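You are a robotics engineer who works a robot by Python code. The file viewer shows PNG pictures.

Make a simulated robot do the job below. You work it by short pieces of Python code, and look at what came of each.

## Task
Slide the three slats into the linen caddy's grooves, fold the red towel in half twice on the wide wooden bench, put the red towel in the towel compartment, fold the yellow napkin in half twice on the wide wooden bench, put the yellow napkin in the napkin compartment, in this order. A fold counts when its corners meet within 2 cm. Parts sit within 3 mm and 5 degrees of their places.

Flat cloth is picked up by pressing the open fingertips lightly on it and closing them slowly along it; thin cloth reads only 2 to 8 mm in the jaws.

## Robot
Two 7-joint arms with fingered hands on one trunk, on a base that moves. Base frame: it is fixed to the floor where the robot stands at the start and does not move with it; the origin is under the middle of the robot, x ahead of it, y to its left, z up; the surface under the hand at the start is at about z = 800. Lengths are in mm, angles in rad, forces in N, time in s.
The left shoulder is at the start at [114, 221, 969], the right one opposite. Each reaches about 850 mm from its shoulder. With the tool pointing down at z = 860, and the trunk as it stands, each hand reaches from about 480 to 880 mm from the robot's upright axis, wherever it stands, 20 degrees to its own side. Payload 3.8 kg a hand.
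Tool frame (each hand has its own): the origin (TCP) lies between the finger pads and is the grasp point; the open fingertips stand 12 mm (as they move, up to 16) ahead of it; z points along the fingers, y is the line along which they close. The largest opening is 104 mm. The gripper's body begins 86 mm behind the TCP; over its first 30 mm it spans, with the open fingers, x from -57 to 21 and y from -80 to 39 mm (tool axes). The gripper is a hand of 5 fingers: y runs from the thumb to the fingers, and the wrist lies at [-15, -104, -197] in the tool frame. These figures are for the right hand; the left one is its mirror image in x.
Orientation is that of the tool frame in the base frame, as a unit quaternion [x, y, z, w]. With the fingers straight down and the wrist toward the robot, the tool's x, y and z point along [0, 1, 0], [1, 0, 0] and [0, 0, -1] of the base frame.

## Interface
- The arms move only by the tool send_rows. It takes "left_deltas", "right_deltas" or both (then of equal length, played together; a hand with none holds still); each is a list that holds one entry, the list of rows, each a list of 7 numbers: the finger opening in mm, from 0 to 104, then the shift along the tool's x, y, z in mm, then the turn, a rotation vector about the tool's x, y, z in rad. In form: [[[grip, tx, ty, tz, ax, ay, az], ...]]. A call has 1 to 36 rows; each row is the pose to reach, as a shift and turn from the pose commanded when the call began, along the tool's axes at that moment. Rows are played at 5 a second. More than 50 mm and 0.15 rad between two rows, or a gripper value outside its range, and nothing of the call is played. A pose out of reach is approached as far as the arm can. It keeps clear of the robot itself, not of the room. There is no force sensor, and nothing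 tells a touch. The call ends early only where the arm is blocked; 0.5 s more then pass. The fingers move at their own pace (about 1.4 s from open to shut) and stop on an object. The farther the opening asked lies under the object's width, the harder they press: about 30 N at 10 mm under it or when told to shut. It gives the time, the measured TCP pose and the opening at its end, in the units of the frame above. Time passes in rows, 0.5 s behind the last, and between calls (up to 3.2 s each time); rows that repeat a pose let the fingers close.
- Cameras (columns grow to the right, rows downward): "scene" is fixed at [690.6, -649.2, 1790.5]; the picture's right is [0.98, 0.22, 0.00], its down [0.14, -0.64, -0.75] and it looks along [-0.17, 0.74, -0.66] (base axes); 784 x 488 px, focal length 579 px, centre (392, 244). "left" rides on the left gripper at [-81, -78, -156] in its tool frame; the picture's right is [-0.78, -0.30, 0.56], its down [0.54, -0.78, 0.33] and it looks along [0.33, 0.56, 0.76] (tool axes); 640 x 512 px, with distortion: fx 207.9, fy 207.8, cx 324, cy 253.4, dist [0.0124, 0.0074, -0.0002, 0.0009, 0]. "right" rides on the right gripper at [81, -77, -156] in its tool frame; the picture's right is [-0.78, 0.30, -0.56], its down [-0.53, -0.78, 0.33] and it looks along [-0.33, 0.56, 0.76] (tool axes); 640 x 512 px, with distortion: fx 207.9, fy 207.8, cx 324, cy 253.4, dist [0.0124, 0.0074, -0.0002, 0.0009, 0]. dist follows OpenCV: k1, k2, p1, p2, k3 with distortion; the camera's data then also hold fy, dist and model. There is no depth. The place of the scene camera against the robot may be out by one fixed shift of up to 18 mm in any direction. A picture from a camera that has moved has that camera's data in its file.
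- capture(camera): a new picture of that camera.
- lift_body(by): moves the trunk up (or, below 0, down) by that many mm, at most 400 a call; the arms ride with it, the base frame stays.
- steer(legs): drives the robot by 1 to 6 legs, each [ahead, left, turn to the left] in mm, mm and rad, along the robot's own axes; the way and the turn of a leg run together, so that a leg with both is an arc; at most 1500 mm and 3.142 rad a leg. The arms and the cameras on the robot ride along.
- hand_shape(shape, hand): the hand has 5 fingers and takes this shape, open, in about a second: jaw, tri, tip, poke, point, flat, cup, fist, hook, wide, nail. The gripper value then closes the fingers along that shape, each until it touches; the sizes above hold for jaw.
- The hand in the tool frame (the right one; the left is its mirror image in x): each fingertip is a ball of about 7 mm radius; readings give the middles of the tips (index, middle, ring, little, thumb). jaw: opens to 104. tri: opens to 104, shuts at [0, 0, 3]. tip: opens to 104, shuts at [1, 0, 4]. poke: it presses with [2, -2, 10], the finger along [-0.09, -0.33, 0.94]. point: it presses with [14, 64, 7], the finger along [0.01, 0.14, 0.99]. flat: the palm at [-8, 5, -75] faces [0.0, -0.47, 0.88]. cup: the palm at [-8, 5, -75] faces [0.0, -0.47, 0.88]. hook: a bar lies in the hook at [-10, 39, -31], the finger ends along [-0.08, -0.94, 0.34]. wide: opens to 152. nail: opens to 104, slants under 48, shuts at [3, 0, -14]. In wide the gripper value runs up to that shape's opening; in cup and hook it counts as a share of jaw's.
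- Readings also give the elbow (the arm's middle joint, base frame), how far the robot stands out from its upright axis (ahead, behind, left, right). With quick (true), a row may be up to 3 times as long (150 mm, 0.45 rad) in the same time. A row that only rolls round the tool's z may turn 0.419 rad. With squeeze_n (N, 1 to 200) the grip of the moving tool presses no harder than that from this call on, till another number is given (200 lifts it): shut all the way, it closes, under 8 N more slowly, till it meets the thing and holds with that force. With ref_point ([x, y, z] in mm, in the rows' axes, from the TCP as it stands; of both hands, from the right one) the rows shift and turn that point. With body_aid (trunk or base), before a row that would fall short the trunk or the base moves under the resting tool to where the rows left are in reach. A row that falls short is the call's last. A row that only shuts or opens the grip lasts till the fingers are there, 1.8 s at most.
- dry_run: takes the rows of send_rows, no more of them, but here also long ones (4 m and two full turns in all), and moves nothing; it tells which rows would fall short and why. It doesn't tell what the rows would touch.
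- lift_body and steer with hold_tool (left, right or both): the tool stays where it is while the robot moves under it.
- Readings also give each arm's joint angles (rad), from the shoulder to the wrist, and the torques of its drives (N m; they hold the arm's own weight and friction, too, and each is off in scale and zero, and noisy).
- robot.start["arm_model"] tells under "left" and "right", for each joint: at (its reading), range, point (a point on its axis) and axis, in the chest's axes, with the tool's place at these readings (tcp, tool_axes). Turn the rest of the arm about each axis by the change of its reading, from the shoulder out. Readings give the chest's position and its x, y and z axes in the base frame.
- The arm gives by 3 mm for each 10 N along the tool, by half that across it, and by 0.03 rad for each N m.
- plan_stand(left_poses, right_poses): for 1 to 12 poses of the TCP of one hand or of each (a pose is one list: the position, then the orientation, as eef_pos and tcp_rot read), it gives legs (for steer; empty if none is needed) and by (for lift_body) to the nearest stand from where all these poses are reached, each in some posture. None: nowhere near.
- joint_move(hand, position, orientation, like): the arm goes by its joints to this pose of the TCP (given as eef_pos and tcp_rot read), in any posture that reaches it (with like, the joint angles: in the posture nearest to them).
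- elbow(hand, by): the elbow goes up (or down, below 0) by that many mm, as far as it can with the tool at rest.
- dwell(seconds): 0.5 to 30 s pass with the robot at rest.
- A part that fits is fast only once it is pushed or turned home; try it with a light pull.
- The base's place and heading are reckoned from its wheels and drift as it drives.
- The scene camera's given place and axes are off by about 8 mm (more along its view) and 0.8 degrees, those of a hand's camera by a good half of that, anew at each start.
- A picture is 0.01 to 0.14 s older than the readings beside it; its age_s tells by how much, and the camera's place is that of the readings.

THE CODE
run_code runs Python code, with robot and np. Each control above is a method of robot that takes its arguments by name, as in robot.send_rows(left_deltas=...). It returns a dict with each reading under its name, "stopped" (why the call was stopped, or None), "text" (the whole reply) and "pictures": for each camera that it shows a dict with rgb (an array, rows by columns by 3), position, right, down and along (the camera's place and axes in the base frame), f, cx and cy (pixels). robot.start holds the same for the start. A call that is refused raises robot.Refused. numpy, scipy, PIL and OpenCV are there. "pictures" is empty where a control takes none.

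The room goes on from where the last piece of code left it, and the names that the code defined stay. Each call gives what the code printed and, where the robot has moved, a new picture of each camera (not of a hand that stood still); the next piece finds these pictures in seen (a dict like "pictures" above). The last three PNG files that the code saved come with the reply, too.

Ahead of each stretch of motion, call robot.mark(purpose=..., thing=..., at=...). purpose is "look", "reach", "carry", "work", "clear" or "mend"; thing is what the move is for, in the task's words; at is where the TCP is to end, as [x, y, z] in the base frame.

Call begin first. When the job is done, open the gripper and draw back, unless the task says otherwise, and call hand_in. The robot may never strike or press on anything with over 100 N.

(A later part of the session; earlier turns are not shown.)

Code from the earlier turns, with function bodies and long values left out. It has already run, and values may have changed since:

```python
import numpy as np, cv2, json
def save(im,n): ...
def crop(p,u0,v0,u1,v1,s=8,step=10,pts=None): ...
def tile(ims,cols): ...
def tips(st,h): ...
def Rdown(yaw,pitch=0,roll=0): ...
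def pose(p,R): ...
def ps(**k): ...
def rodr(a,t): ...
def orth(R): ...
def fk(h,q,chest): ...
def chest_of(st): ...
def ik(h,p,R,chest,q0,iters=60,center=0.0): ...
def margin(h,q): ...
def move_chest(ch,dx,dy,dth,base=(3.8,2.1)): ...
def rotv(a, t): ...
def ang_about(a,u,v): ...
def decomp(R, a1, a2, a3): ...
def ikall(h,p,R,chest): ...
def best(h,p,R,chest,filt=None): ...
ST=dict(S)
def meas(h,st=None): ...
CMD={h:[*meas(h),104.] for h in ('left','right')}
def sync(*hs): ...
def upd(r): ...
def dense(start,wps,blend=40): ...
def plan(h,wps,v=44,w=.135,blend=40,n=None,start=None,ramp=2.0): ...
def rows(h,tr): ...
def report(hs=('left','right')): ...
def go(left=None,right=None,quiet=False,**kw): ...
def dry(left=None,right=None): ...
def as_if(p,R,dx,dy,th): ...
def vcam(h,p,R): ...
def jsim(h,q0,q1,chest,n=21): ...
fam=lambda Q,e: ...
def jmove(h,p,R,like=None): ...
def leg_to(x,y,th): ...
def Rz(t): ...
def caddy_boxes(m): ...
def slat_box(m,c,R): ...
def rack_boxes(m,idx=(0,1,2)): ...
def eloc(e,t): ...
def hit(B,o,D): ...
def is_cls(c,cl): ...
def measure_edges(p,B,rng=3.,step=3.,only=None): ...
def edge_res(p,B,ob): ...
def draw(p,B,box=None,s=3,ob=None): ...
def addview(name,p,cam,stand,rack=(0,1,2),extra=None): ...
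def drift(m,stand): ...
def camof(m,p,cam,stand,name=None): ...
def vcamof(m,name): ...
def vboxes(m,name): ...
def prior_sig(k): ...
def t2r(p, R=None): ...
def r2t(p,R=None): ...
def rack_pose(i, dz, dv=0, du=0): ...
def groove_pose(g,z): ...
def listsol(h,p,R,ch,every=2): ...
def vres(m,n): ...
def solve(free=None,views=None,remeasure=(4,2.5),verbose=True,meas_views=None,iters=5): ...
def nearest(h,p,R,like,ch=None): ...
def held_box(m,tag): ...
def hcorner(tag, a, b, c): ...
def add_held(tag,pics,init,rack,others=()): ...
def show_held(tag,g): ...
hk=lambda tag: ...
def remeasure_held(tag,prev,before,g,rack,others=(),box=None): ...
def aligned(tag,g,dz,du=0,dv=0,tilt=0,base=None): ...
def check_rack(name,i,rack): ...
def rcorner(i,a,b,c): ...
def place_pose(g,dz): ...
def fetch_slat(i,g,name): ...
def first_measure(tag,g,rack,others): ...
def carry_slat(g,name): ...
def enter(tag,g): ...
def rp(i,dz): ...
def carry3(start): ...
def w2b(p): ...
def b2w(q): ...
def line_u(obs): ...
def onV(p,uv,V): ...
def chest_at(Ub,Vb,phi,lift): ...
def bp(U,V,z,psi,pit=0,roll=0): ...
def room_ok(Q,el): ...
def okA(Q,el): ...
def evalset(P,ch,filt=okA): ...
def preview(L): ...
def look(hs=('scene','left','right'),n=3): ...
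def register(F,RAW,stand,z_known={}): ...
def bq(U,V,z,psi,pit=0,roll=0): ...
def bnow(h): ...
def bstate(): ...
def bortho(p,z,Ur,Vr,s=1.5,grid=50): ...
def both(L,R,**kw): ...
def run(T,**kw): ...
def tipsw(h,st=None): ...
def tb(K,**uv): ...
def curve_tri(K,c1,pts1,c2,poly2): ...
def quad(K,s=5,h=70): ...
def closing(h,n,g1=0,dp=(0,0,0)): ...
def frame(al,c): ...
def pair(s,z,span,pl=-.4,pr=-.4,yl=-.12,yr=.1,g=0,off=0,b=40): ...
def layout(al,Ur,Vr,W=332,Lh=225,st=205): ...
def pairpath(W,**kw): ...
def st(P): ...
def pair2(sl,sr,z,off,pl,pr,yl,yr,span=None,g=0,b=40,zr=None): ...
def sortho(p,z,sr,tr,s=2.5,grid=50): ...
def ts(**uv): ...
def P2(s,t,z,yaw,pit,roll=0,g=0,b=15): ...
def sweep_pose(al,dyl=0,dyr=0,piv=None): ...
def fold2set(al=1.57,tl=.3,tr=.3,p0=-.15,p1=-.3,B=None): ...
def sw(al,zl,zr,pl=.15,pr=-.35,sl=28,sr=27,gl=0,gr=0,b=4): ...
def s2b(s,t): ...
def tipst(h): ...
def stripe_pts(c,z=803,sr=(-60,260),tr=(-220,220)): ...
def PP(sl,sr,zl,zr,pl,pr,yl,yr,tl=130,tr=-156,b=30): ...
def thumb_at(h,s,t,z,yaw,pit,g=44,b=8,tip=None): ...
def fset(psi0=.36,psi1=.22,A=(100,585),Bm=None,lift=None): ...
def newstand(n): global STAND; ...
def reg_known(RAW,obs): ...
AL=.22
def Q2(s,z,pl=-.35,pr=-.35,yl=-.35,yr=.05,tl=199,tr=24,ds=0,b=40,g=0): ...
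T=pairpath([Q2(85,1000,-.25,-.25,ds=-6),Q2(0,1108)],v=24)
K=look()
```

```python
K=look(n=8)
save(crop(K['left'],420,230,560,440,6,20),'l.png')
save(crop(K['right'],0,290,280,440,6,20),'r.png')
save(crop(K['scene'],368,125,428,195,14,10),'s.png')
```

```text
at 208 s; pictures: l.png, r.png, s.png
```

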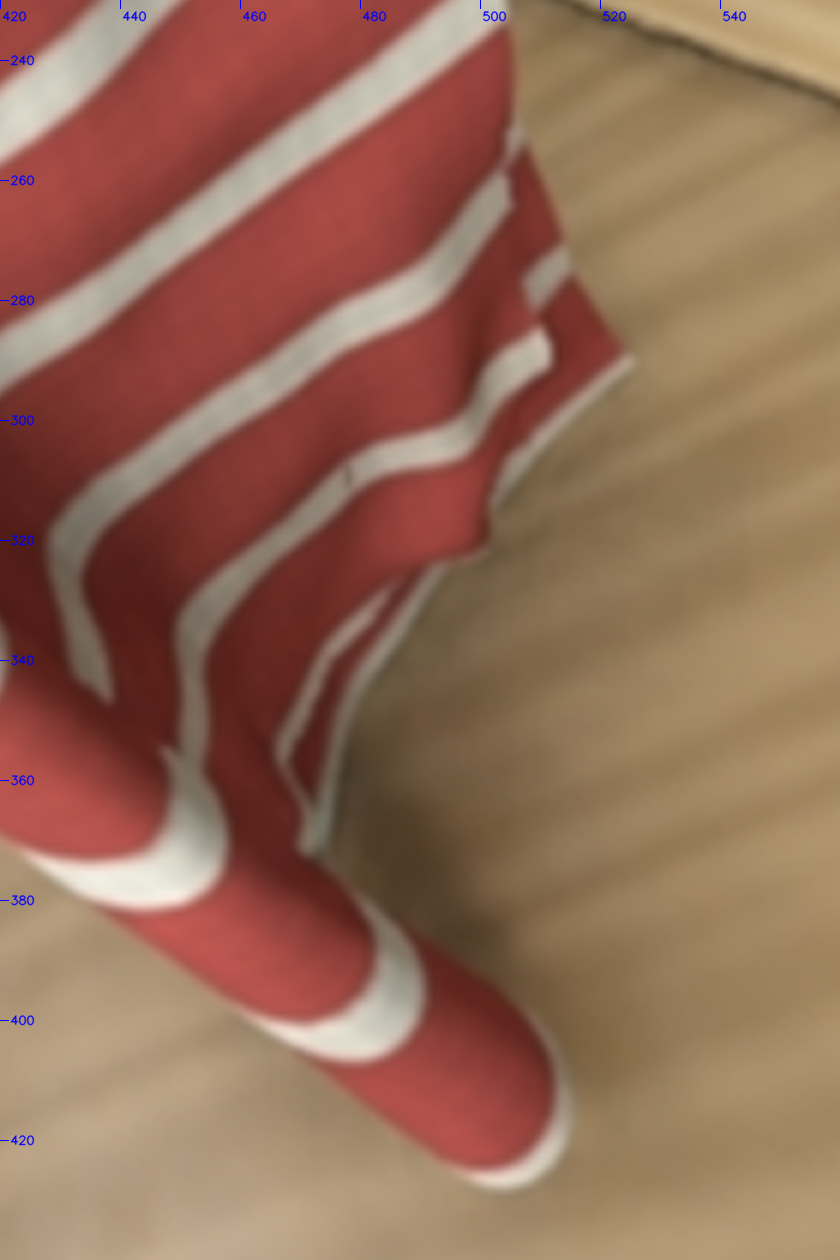

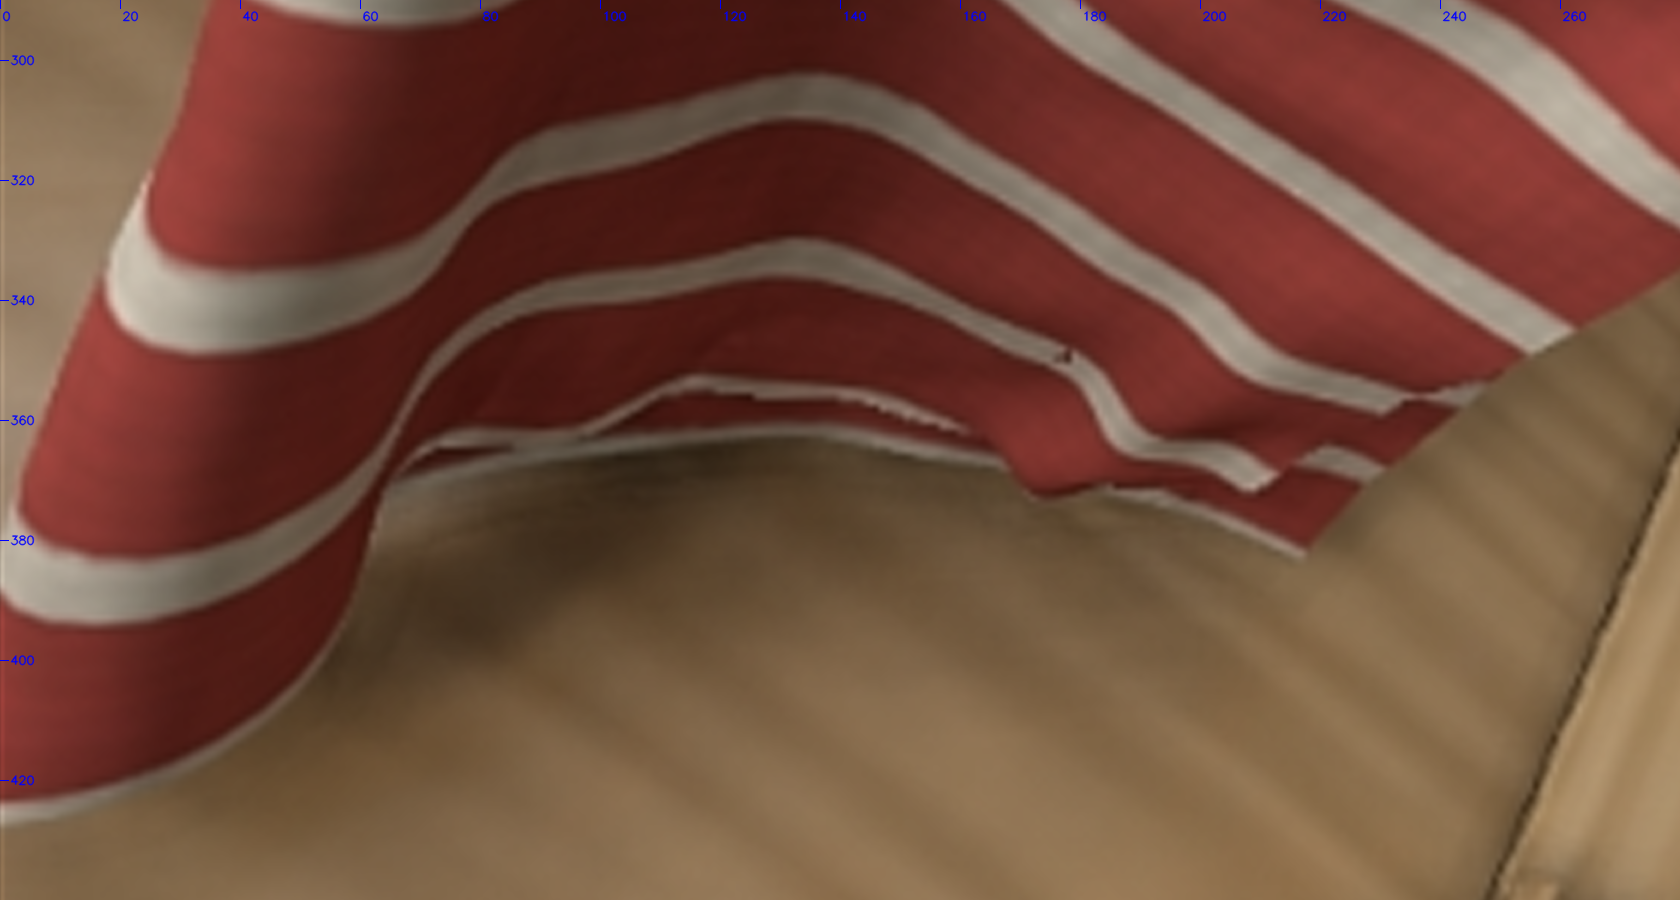

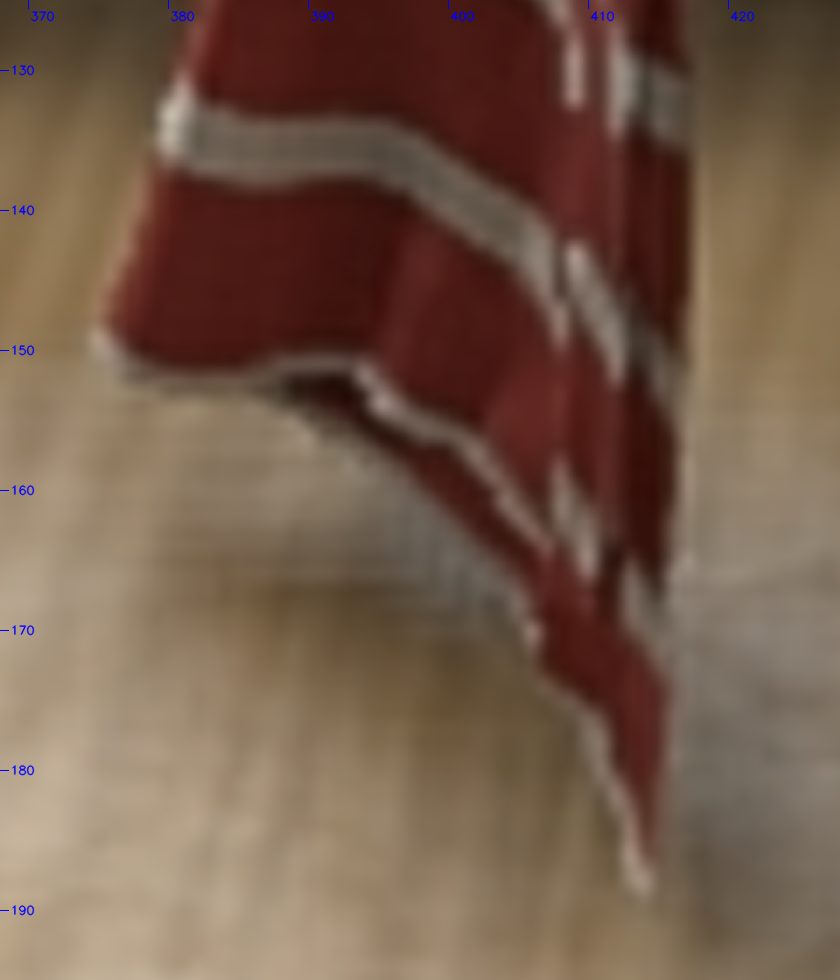

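```python
print('Abot',ts(left=(525.5,290),right=(217.5,382.5),scene=(414,189)))
print('top s1 hem',ts(left=(511,288),right=(211,370)),'bot s1 hem',ts(left=(514.5,274),right=(229,370)))
print('bulge',ts(left=(500,321),right=(174,373)),'speck',ts(left=(478.5,309),right=(177.5,349)))
print('spine',ts(left=(510,425),scene=(375,149.5)))
print('topborder',ts(left=(484,328),right=(160,361)),ts(left=(466.5,355),right=(115,353.5)))
for h in ('left','right'):print(h,st(w2b(r2t(meas(h)[0]))))
```

```text
Abot ([2.7, 1.5, 810.8], np.float64(0.8))
top s1 hem ([-3.5, 30.3, 866.1], np.float64(0.7)) bot s1 hem ([9.4, 4.8, 858.2], np.float64(0.0))
bulge ([-7.0, 67.9, 816.5], np.float64(0.1)) speck ([-0.7, 85.2, 879.1], np.float64(0.6))
spine ([-93.3, 173.3, 840.8], np.float64(0.3))
topborder ([-3.8, 93.9, 828.7], np.float64(0.1)) ([-14.1, 144.0, 829.8], np.float64(0.2))
left [   0.   199.1 1106.3]
right [   3.2   23.1 1107.1]
at 208 s; pictures: none, as the robot has not moved
```

```python
ch=chest_of(ST)
def ev(h,p,R): 
    m,q,e=best(h,*t2r(p,R),ch,okA);return round(float(m),2)
for A,psi in (((135,580),.36),((160,590),.3),((170,590),.4),((150,600),.22)):
    d=np.array([np.cos(psi),np.sin(psi)]);n=np.array([-d[1],d[0]]);A=np.array(A,float);print('--',A,psi)
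    for nm,s,z,pit in (('hang',-20,1108,-.25),('end',272,815,-.3),('regrasp',298,812,0),('final',60,820,-.3)):
        print(nm,ev('left',*bp(*(A+d*s+n*199),z,psi-.35,pit)),ev('right',*bp(*(A+d*s+n*24),z,psi+.05,pit)))
    print('pin',[ev('right',*bp(*(A+d*8+n*8),812,psi+y,-.35)) for y in (0,.4,.8,1.2,1.57)])
    print('hump',[ev('left',*bp(*(A+d*15+n*75),820,psi+y,-.3)) for y in (-1.57,-1.2,-.8,-.4,0)])
```

```text
-- [135. 580.] 0.36
hang 0.04 0.43
end 0.77 0.54
regrasp 0.09 -1.0
final 0.36 0.55
pin [0.38, 0.28, 0.32, 0.49, 0.72]
hump [0.79, 0.54, 0.32, 0.19, 0.19]
-- [160. 590.] 0.3
hang 0.11 0.46
end 0.45 0.45
regrasp -1.0 -1.0
final 0.52 0.62
pin [0.47, 0.37, 0.4, 0.56, 0.8]
hump [0.81, 0.71, 0.47, 0.32, 0.29]
-- [170. 590.] 0.4
hang 0.07 0.51
end 0.59 0.32
regrasp -1.0 -1.0
final 0.44 0.65
pin [0.45, 0.38, 0.45, 0.65, 0.91]
hump [0.86, 0.65, 0.43, 0.3, 0.31]
-- [150. 600.] 0.22
hang 0.12 0.41
end 0.29 0.49
regrasp -1.0 -1.0
final 0.6 0.57
pin [0.42, 0.39, 0.38, 0.51, 0.73]
hump [0.7, 0.77, 0.51, 0.34, 0.27]
at 208 s; pictures: none, as the robot has not moved
```

```python
def qpred(h,W,q0=None):
    q=np.array(ST[h+'_joints'] if q0 is None and h+'_joints' in ST else (q0 if q0 is not None else [v for k,v in ST.items() if k.startswith(h) and 'joint' in k and len(v)==7][0]),float);out=[]
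    for p,R,*_ in W:
        q,el=nearest(h,p,R,q);out.append((q.round(2),w2b(r2t(el)).round()))
    return out
print([k for k in ST])
AL=.36;c0,n0,t0_=frame(AL,(148,586))
W=[Q2(-18,1100,-.15,-.25,b=12),Q2(45,1075,-.2,-.28,b=20),Q2(150,950,-.25,-.3),Q2(268,828,-.2,-.2,yl=-.42)]
T=pairpath(W,v=22)
for h in ('left','right'):
    for x in qpred(h,T[h])[::2]: print(h,x)
print(robot.dry_run(**{h+'_deltas':[rows(h,T[h])] for h in T})['text'][:300])
```

```text
['stopped', 'text', 'time', 'left_eef_pos', 'left_tcp_rot', 'left_grip_width', 'left_shape', 'left_fingertips', 'left_joint angles', 'left_joint torques', 'left_elbow', 'right_eef_pos', 'right_tcp_rot', 'right_grip_width', 'right_shape', 'right_fingertips', 'right_joint angles', 'right_joint torques', 'right_elbow', 'trunk travel left (down, up)', 'robot x, y, heading', 'stands out', 'chest position', 'chest axes', 'pictures', 'arm_model', "left joints allow a turn about the tool's z of", "right joints allow a turn about the tool's z of"]
left (array([ 2.16,  1.23, -1.52,  1.91,  1.63, -0.95,  0.24]), array([-308.,  911., 1140.]))
left (array([ 2.36,  1.27, -1.68,  2.02,  1.64, -1.03,  0.36]), array([-328.,  909., 1152.]))
left (array([ 2.63,  1.3 , -1.89,  2.13,  1.67, -1.13,  0.47]), array([-349.,  904., 1164.]))
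left (array([ 2.51,  1.28, -1.81,  2.11,  1.61, -1.12,  0.51]), array([-337.,  906., 1160.]))
left (array([ 2.25,  1.24, -1.64,  2.04,  1.5 , -1.06,  0.49]), array([-313.,  910., 1145.]))
left (array([ 2.01,  1.2 , -1.5 ,  1.99,  1.4 , -1.01,  0.48]), array([-296.,  913., 1124.]))
left (array([ 1.8 ,  1.15, -1.37,  1.92,  1.3 , -0.97,  0.46]), array([-278.,  913., 1100.]))
left (array([ 1.62,  1.08, -1.25,  1.83,  1.21, -0.93,  0.42]), array([-259.,  910., 1074.]))
left (array([ 1.48,  0.99, -1.16,  1.71,  1.16, -0.9 ,  0.34]), array([-237.,  903., 1048.]))
left (array([ 1.38,  0.87, -1.07,  1.55,  1.14, -0.88,  0.22]), array([-212.,  889., 1023.]))
left (array([ 1.31,  0.74, -0.99,  1.36,  1.13, -0.87,  0.06]), array([-184.,  871., 1001.]))
left (array([ 1.33,  0.62, -1.  ,  1.13,  1.19, -0.82, -0.1 ]), array([-154.,  851.,  996.]))
left (array([ 1.32,  0.53, -0.94,  0.99,  1.19, -0.82, -0.21]), array([-136.,  834.,  990.]))
right (array([ 2.43,  0.31, -1.72,  1.8 ,  1.2 , -1.52,  1.62]), array([  98.,  251., 1263.]))
right (array([ 2.47,  0.35, -1.7 ,  1.89,  1.26, -1.51,  1.62]), array([  95.,  237., 1269.]))
right (array([ 2.5 ,  0.39, -1.69,  1.98,  1.33, -1.49,  1.62]), array([  91.,  222., 1275.]))
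right (array([ 2.47,  0.41, -1.72,  1.97,  1.29, -1.43,  1.6 ]), array([  97.,  220., 1267.]))
right (array([ 2.41,  0.39, -1.78,  1.91,  1.2 , -1.36,  1.58]), array([ 107.,  228., 1253.]))
right (array([ 2.35,  0.37, -1.84,  1.86,  1.12, -1.3 ,  1.59]), array([ 117.,  237., 1237.]))
right (array([ 2.27,  0.35, -1.89,  1.8 ,  1.03, -1.24,  1.6 ]), array([ 125.,  247., 1218.]))
right (array([ 2.19,  0.33, -1.92,  1.71,  0.95, -1.18,  1.6 ]), array([ 133.,  258., 1197.]))
right (array([ 2.1 ,  0.29, -1.94,  1.6 ,  0.9 , -1.12,  1.57]), array([ 139.,  270., 1172.]))
right (array([ 2.  ,  0.25, -1.93,  1.44,  0.88, -1.05,  1.5 ]), array([ 143.,  285., 1145.]))
right (array([ 1.9 ,  0.19, -1.9 ,  1.25,  0.88, -0.98,  1.41]), array([ 142.,  303., 1116.]))
right (array([ 1.79,  0.11, -1.85,  1.02,  0.89, -0.9 ,  1.27]), array([ 134.,  327., 1085.]))
right (array([ 1.73,  0.05, -1.82,  0.87,  0.9 , -0.86,  1.18]), array([ 126.,  343., 1069.]))
every row is in reach
left fingertips at the last pose, as now bent (base frame): [[575.0, 927.0, 825.0], [569.0, 942.0, 825.0], [566.0, 959.0, 828.0], [565.0, 973.0, 840.0], [564.0, 930.0, 827.0]]
right fingertips at the last pose, as now bent (base frame): [[653.0, 784.0, 825.0], [660.0, 769.0, 82
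at 208 s; pictures: scene
```

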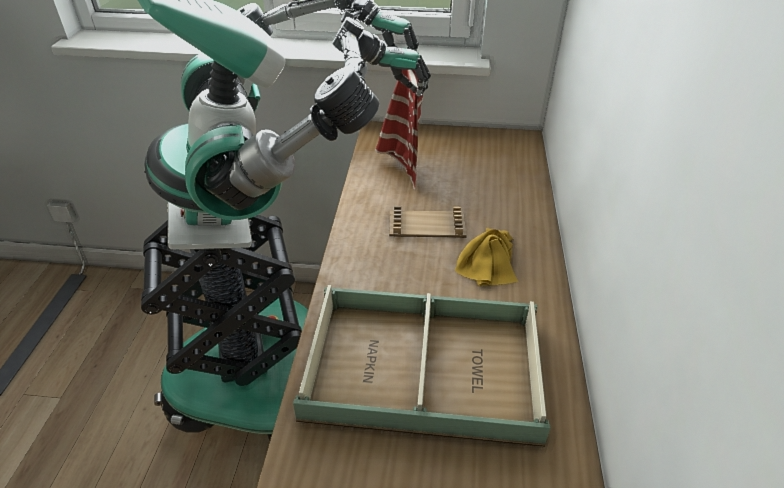

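```python
robot.mark(purpose='mend',thing='red towel',at=[float(x) for x in W[-1][1][0]])
T=pairpath([Q2(-22,1106,-.15,-.25,b=12),Q2(40,1078,-.2,-.28,b=20),Q2(85,1025,-.2,-.28)],v=20);run(T)
K=look();print(w2b(r2t(ST['left_elbow'])))
save(crop(K['scene'],340,60,540,240,6,20),'s.png')
save(tile([sortho(K[c],803,(-100,120),(-60,280),2.5) for c in ('left','right')],2),'o.png')
```

```text
left pos [ 400.6  849.5 1023.6] err [-0.2 -0.3 -1.4] rot err [-0.003, 0.004, -0.001] grip 0.3 q [2.143, 1.182, -1.67, 1.963, 1.433, -0.965, 0.483] elbow [-59.5, 911.0, 1136.1]
right pos [ 481.   692.9 1024.9] err [ 2.5 -0.  -0.1] rot err [-0.001, 0.004, -0.0] grip 2.2 q [2.292, 0.382, -1.81, 1.838, 1.086, -1.311, 1.564] elbow [420.9, 285.9, 1224.8]
chest [25.0, 411.4, 1098.9] bow 0.208 base [-1.3, 396.4, 0.5] t 211.2
[-294.42  909.05 1136.1 ]
at 212 s; pictures: scene, right, left, s.png, o.png
```

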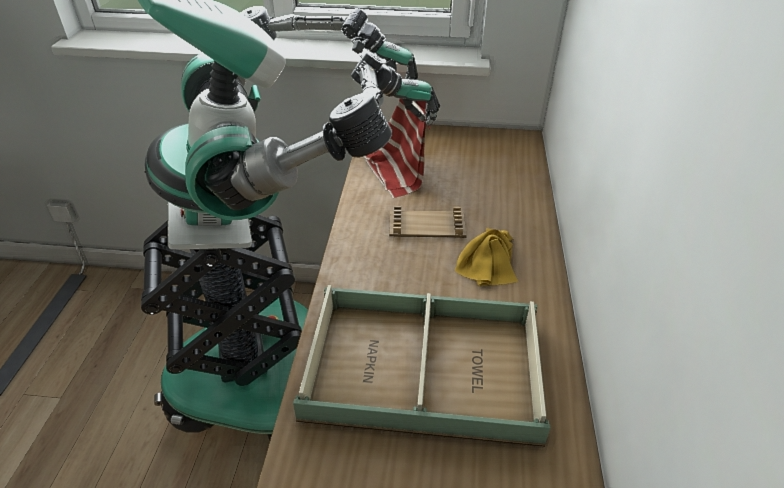

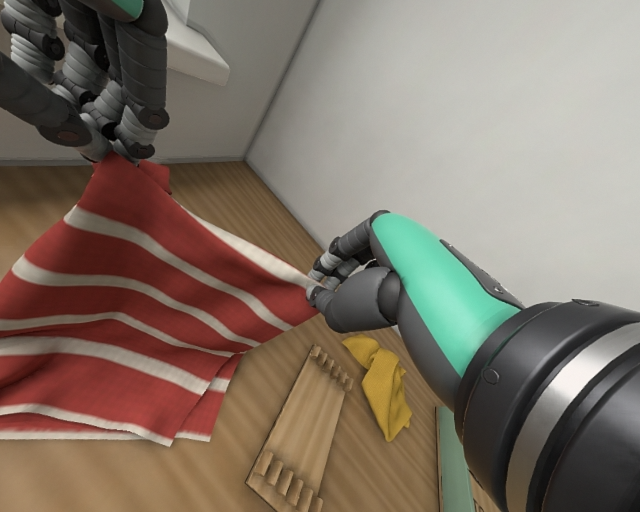

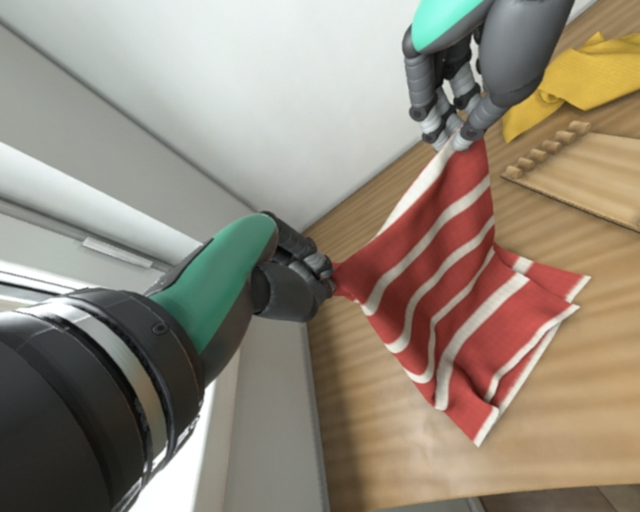

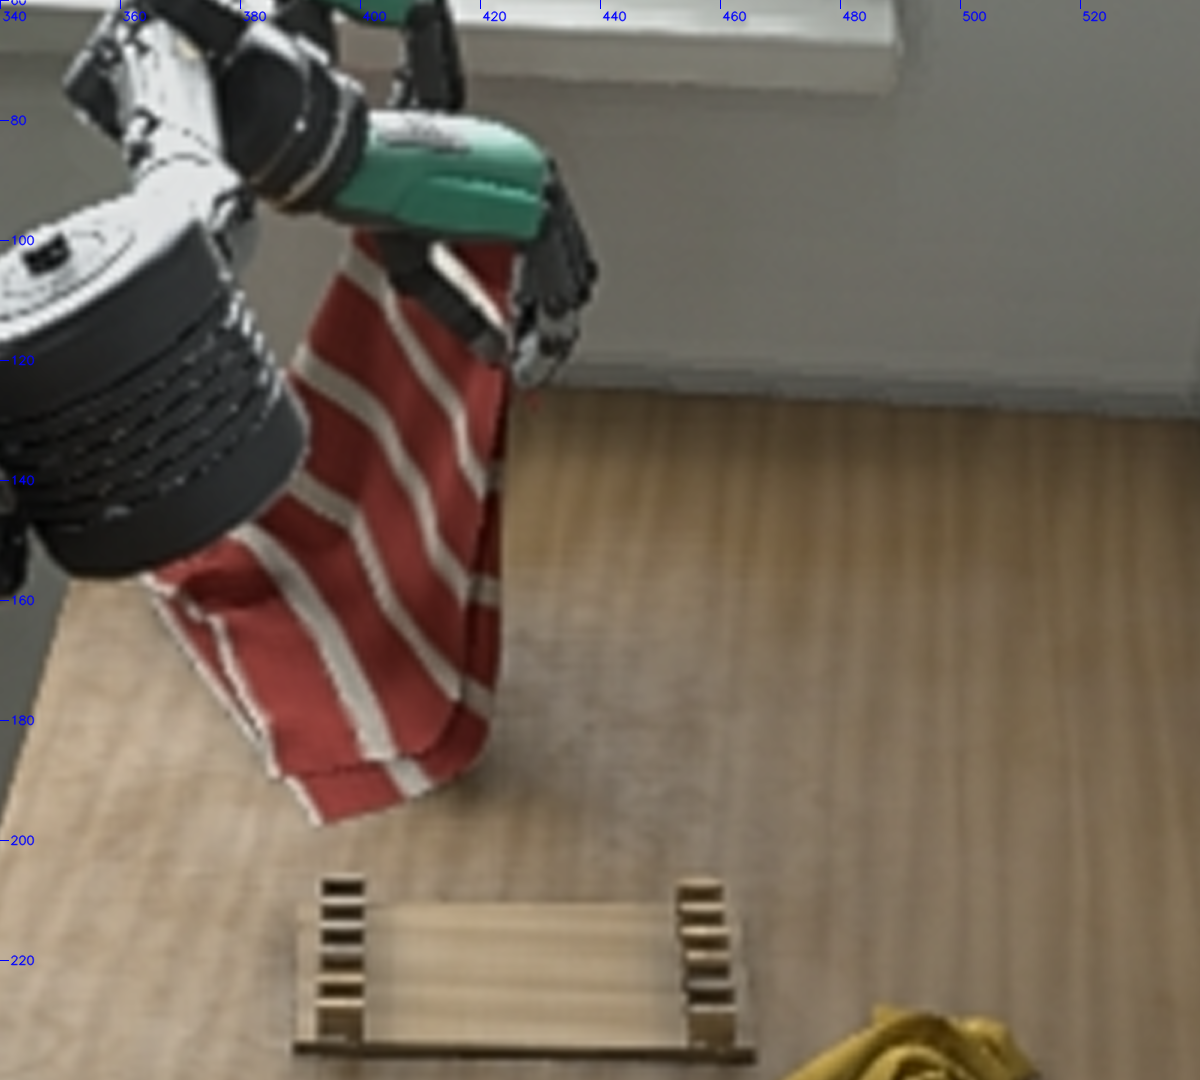

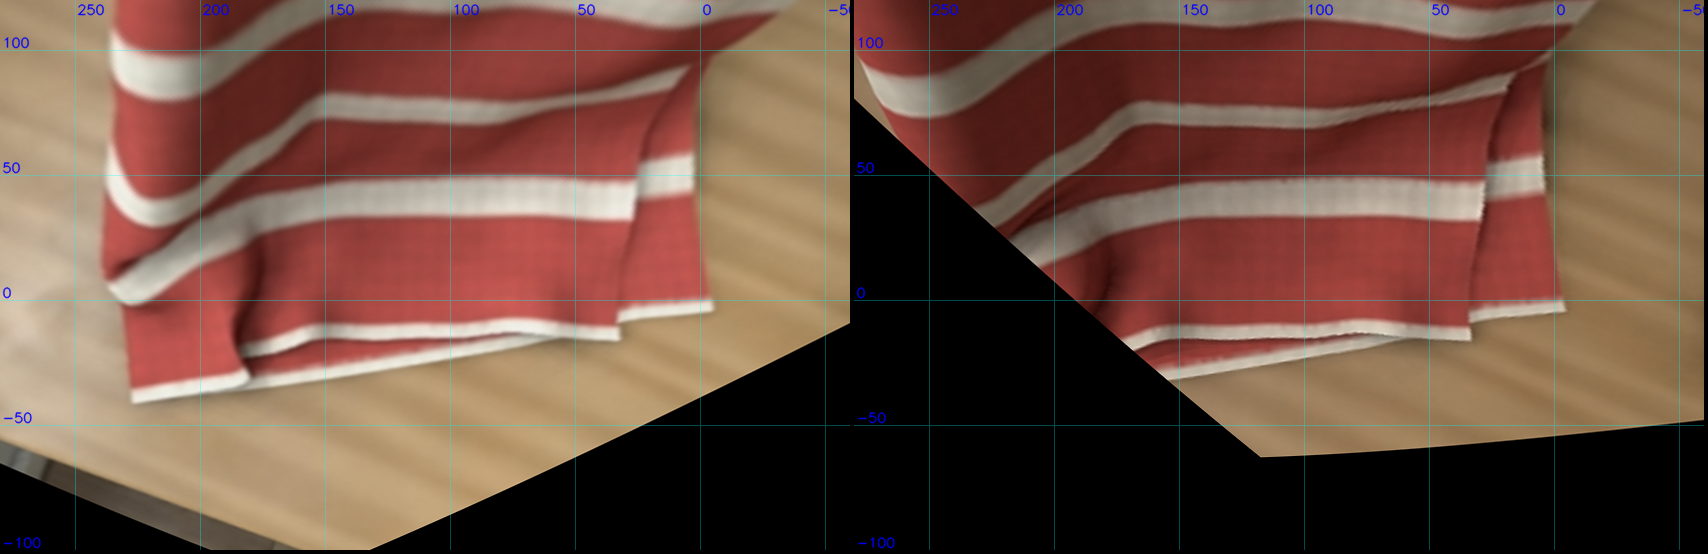

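```python
A0=s2b(-5,-5);print(A0)
AL=.44;c0,n0,t0_=frame(AL,A0)
for h in ('left','right'):print(h,st(w2b(r2t(CMD[h][0]))))
T=pairpath([Q2(185,925,-.2,-.25,tl=201,tr=26),Q2(274,832,-.15,-.2,yl=-.42,tl=201,tr=26)],v=20)
n=len(T['left'])//2+1
run({h:T[h] for h in T})
K=look();print(w2b(r2t(ST['left_elbow'])))
save(crop(K['scene'],340,100,540,240,6,20),'s.png')
save(tile([sortho(K[c],803,(-60,380),(-60,300),2.2) for c in ('left','right')],2),'o.png')
```

```text
[145.08 579.56]
left [ 106.   196.2 1025. ]
right [  92.    21.7 1025. ]
STOPPED stopped in row 11 (right hand): the arm was blocked; the commanded pose is now the measured one
left pos [480.7 904.1 904.8] err [-61.7 -36.2  72.8] rot err [0.004, -0.033, 0.055] grip 0.3 q [1.873, 0.946, -1.737, 1.59, 1.276, -0.709, 0.483] elbow [13.9, 908.0, 1108.6]
right pos [572.8 753.  903.5] err [-59.5 -37.2  71.5] rot err [0.014, -0.033, -0.001] grip 1.5 q [1.993, 0.227, -1.929, 1.381, 0.941, -0.974, 1.395] elbow [434.5, 342.0, 1145.4]
chest [21.9, 409.3, 1100.8] bow 0.204 base [-1.4, 396.4, 0.5] t 214.4
[-221.69  898.74 1108.6 ]
at 215 s; pictures: scene, right, left, s.png, o.png
```

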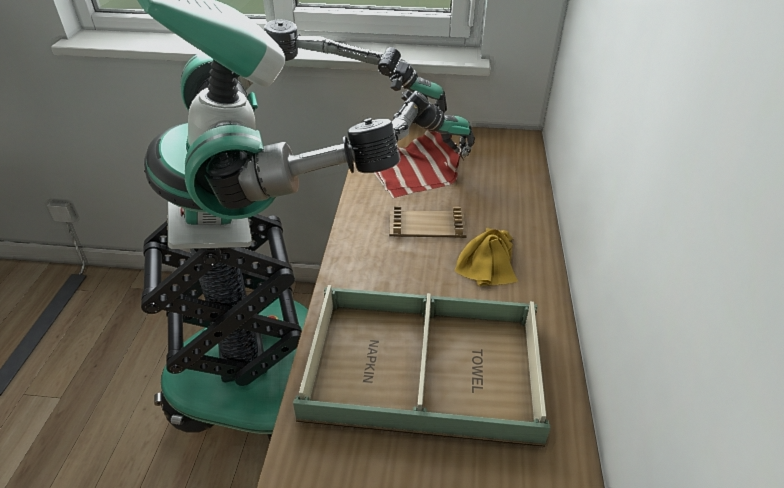

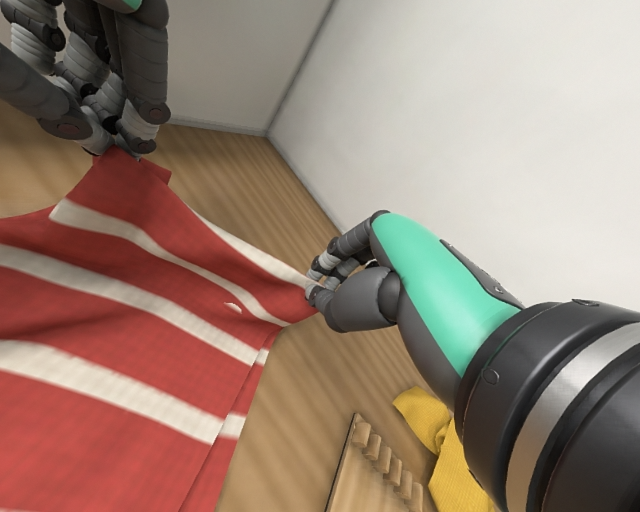

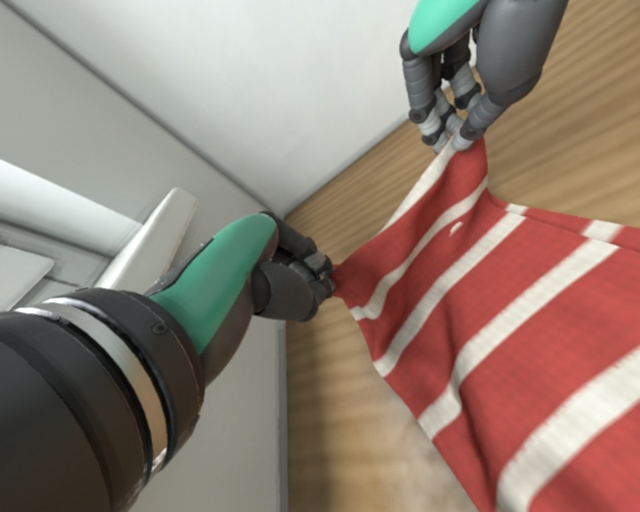

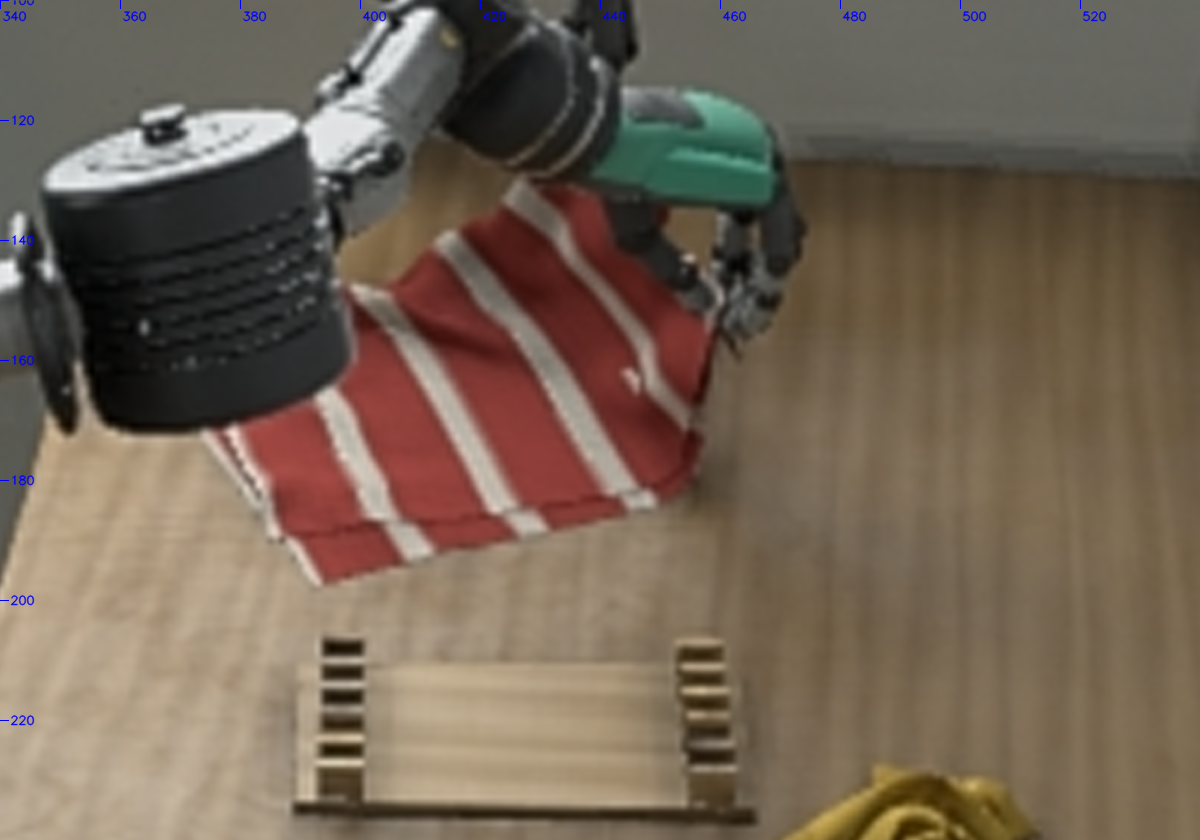

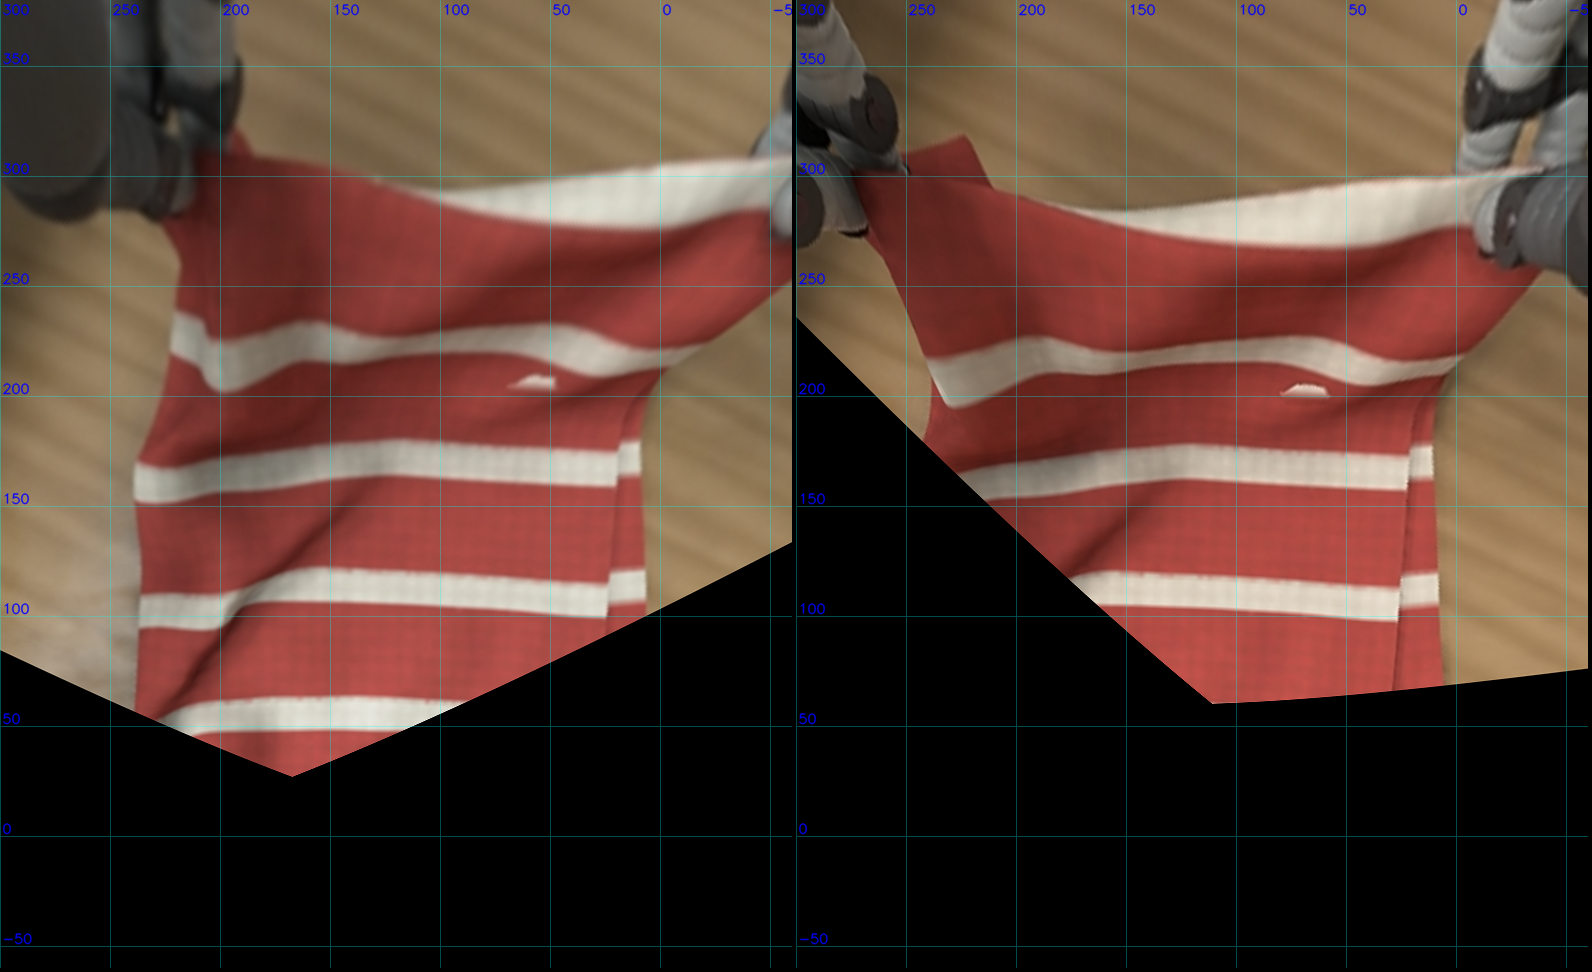

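```python
print(ST['text'][:1500])
for i in (7,8,9,10,11,12,14):
    i=min(i,len(T['left'])-1);out=[]
    for h,sg in (('left',-1),('right',1)):
        p,R=r2t(*T[h][i][:2]);out+=[w2b(p).round(),w2b(p+R@[81*sg,-77,-156]).round(),w2b(p+R@[-15*sg,-104,-197]).round()]
    print(i,*out,'camdist',np.linalg.norm(out[1]-out[4]).round())
print(len(T['left']))
save(crop(K['scene'],230,0,530,200,4,20),'s.png')
```

```text
time: 214.4
left_eef_pos: [480.7, 904.1, 904.8]
left_tcp_rot: [0.64, 0.763, 0.07, 0.059]
left_grip_width: 0.3
left_shape: jaw
left_fingertips: [[-6.3, 10.7, 5.2], [9.7, -0.9, -0.3], [28.1, 2.0, -0.3], [42.2, 4.3, -11.4], [-0.5, 3.4, -1.1]]
left_joint angles: [1.873, 0.946, -1.737, 1.59, 1.276, -0.709, 0.483]
left_joint torques: [15.35, -0.96, 7.97, -0.34, -0.31, 0.8, -0.06]
left_elbow: [13.9, 908.0, 1108.6]
right_eef_pos: [572.8, 753.0, 903.5]
right_tcp_rot: [0.468, 0.876, 0.102, 0.058]
right_grip_width: 1.5
right_shape: jaw
right_fingertips: [[8.4, 11.1, 5.2], [-11.1, 10.3, 3.6], [-27.0, 3.1, 0.2], [-42.4, 4.8, -12.3], [2.4, -1.3, 0.6]]
right_joint angles: [1.993, 0.227, -1.929, 1.381, 0.941, -0.974, 1.395]
right_joint torques: [17.58, 1.18, 7.29, -1.79, -0.9, -0.02, 0.22]
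right_elbow: [434.5, 342.0, 1145.4]
left joints allow a turn about the tool's z of: [1.571, -2.443]
right joints allow a turn about the tool's z of: [1.222, -0.698]
trunk travel left (down, up): [-177.0, 280.0]
robot x, y, heading: [-1.4, 396.4, 0.5]
stands out: [719.0, 382.0, 511.0, 349.0]
chest position: [21.9, 409.3, 1100.8]
chest axes: [[0.8574, 0.4731, -0.2028], [-0.4831, 0.8756, -0.0002], [0.1775, 0.0981, 0.9792]]
stopped in row 11 (right hand): the arm was blocked; the commanded pose is now the measured one
7 [225. 839. 929.] [ 126.  750. 1067.] [  84.  843. 1101.] [299. 680. 928.] [ 161.  700. 1060.] [ 174.  598. 1093.] camdist 61.0
8 [237. 845. 914.] [ 138.  756. 1053.] [  96.  849. 1088.] [311. 686. 914.] [ 174.  705. 1047.] [ 187.  603. 1080.] camdist 63.0
9 [248. 850. 900.] [ 150.  762. 1039.] [ 109.  855. 1075.] [323. 692. 900.] [ 186.  711. 1034.] [ 200.  609. 1068.] camdist 63.0
10 [260. 856. 887.] [ 161.  769. 1026.] [ 122.  862. 1062.] [334. 697. 887.] [ 199.  717. 1021.] [ 213.  615. 1055.] camdist 65.0
11 [272. 861. 873.] [ 173.  775. 1014.] [ 135.  869. 1049.] [346. 703. 873.] [ 212.  723. 1008.] [ 226.  622. 1042.] camdist 65.0
12 [284. 867. 859.] [ 185.  782. 1001.] [ 148.  876. 1037.] [358. 709. 859.] [224. 729. 995.] [ 239.  628. 1030.] camdist 66.0
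14 [304. 877. 835.] [207. 793. 978.] [ 172.  889. 1014.] [379. 718. 835.] [247. 740. 973.] [ 261.  639. 1008.] camdist 67.0
16
at 215 s; pictures: s.png
```

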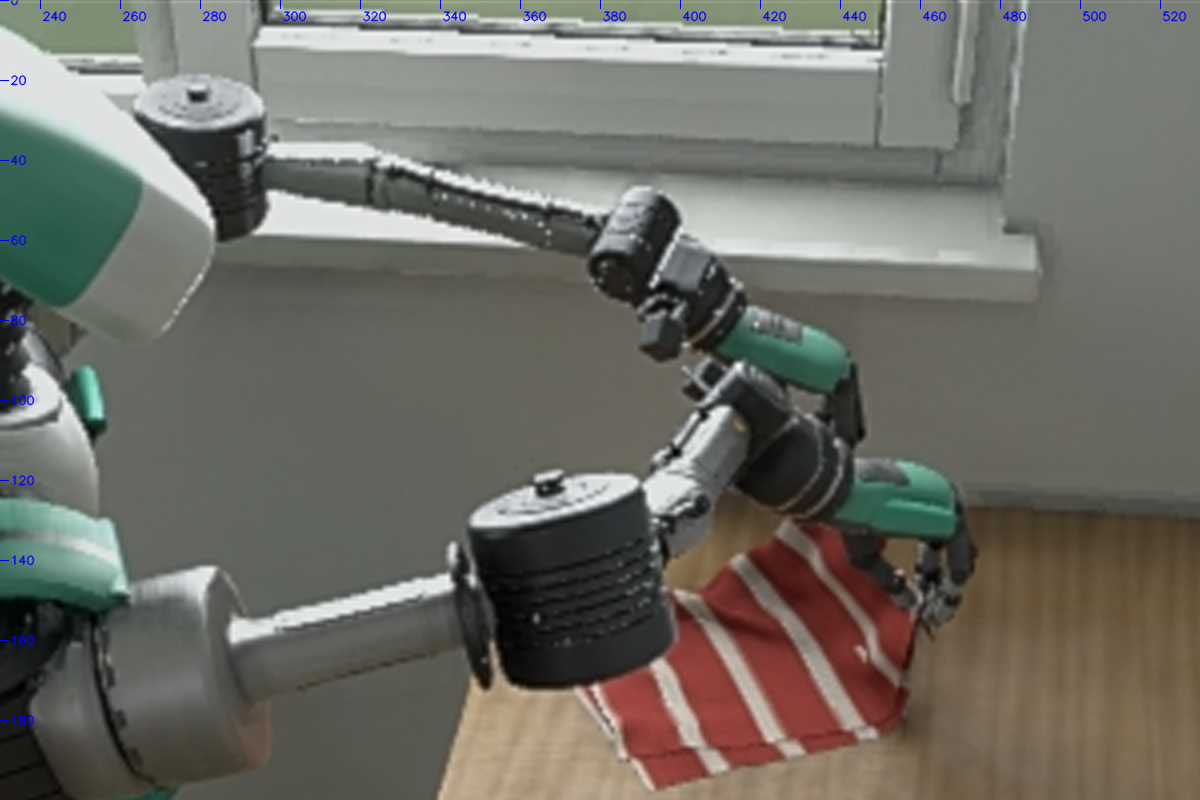

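```python
T=pairpath([Q2(235,878,-.18,-.25,yl=-.45,yr=.2,tl=202,tr=26),Q2(276,830,-.12,-.25,yl=-.45,yr=.2,tl=202,tr=26)],v=16)
run(T)
K=look();print(w2b(r2t(ST['left_elbow'])))
save(crop(K['scene'],340,100,540,240,6,20),'s.png')
save(tile([sortho(K[c],803,(-60,380),(-60,300),2.2) for c in ('left','right')],2),'o.png')
quad(K)
```

```text
left pos [545.9 942.3 830.3] err [2.3 0.1 0.3] rot err [0.003, -0.005, -0.002] grip 0.3 q [1.674, 0.634, -1.646, 1.007, 1.616, -0.641, -0.065] elbow [98.7, 872.3, 1064.2]
right pos [634.2 791.1 829.3] err [ 0.1 -0.1 -0.7] rot err [0.0, 0.001, -0.001] grip 1.6 q [1.782, 0.073, -1.957, 0.899, 1.031, -0.614, 1.059] elbow [418.2, 383.4, 1082.6]
chest [24.5, 410.8, 1100.2] bow 0.206 base [-1.3, 396.4, 0.5] t 217.1
[-140.87  854.76 1064.2 ]
at 217 s; pictures: scene, right, left, s.png, o.png, t.png
```

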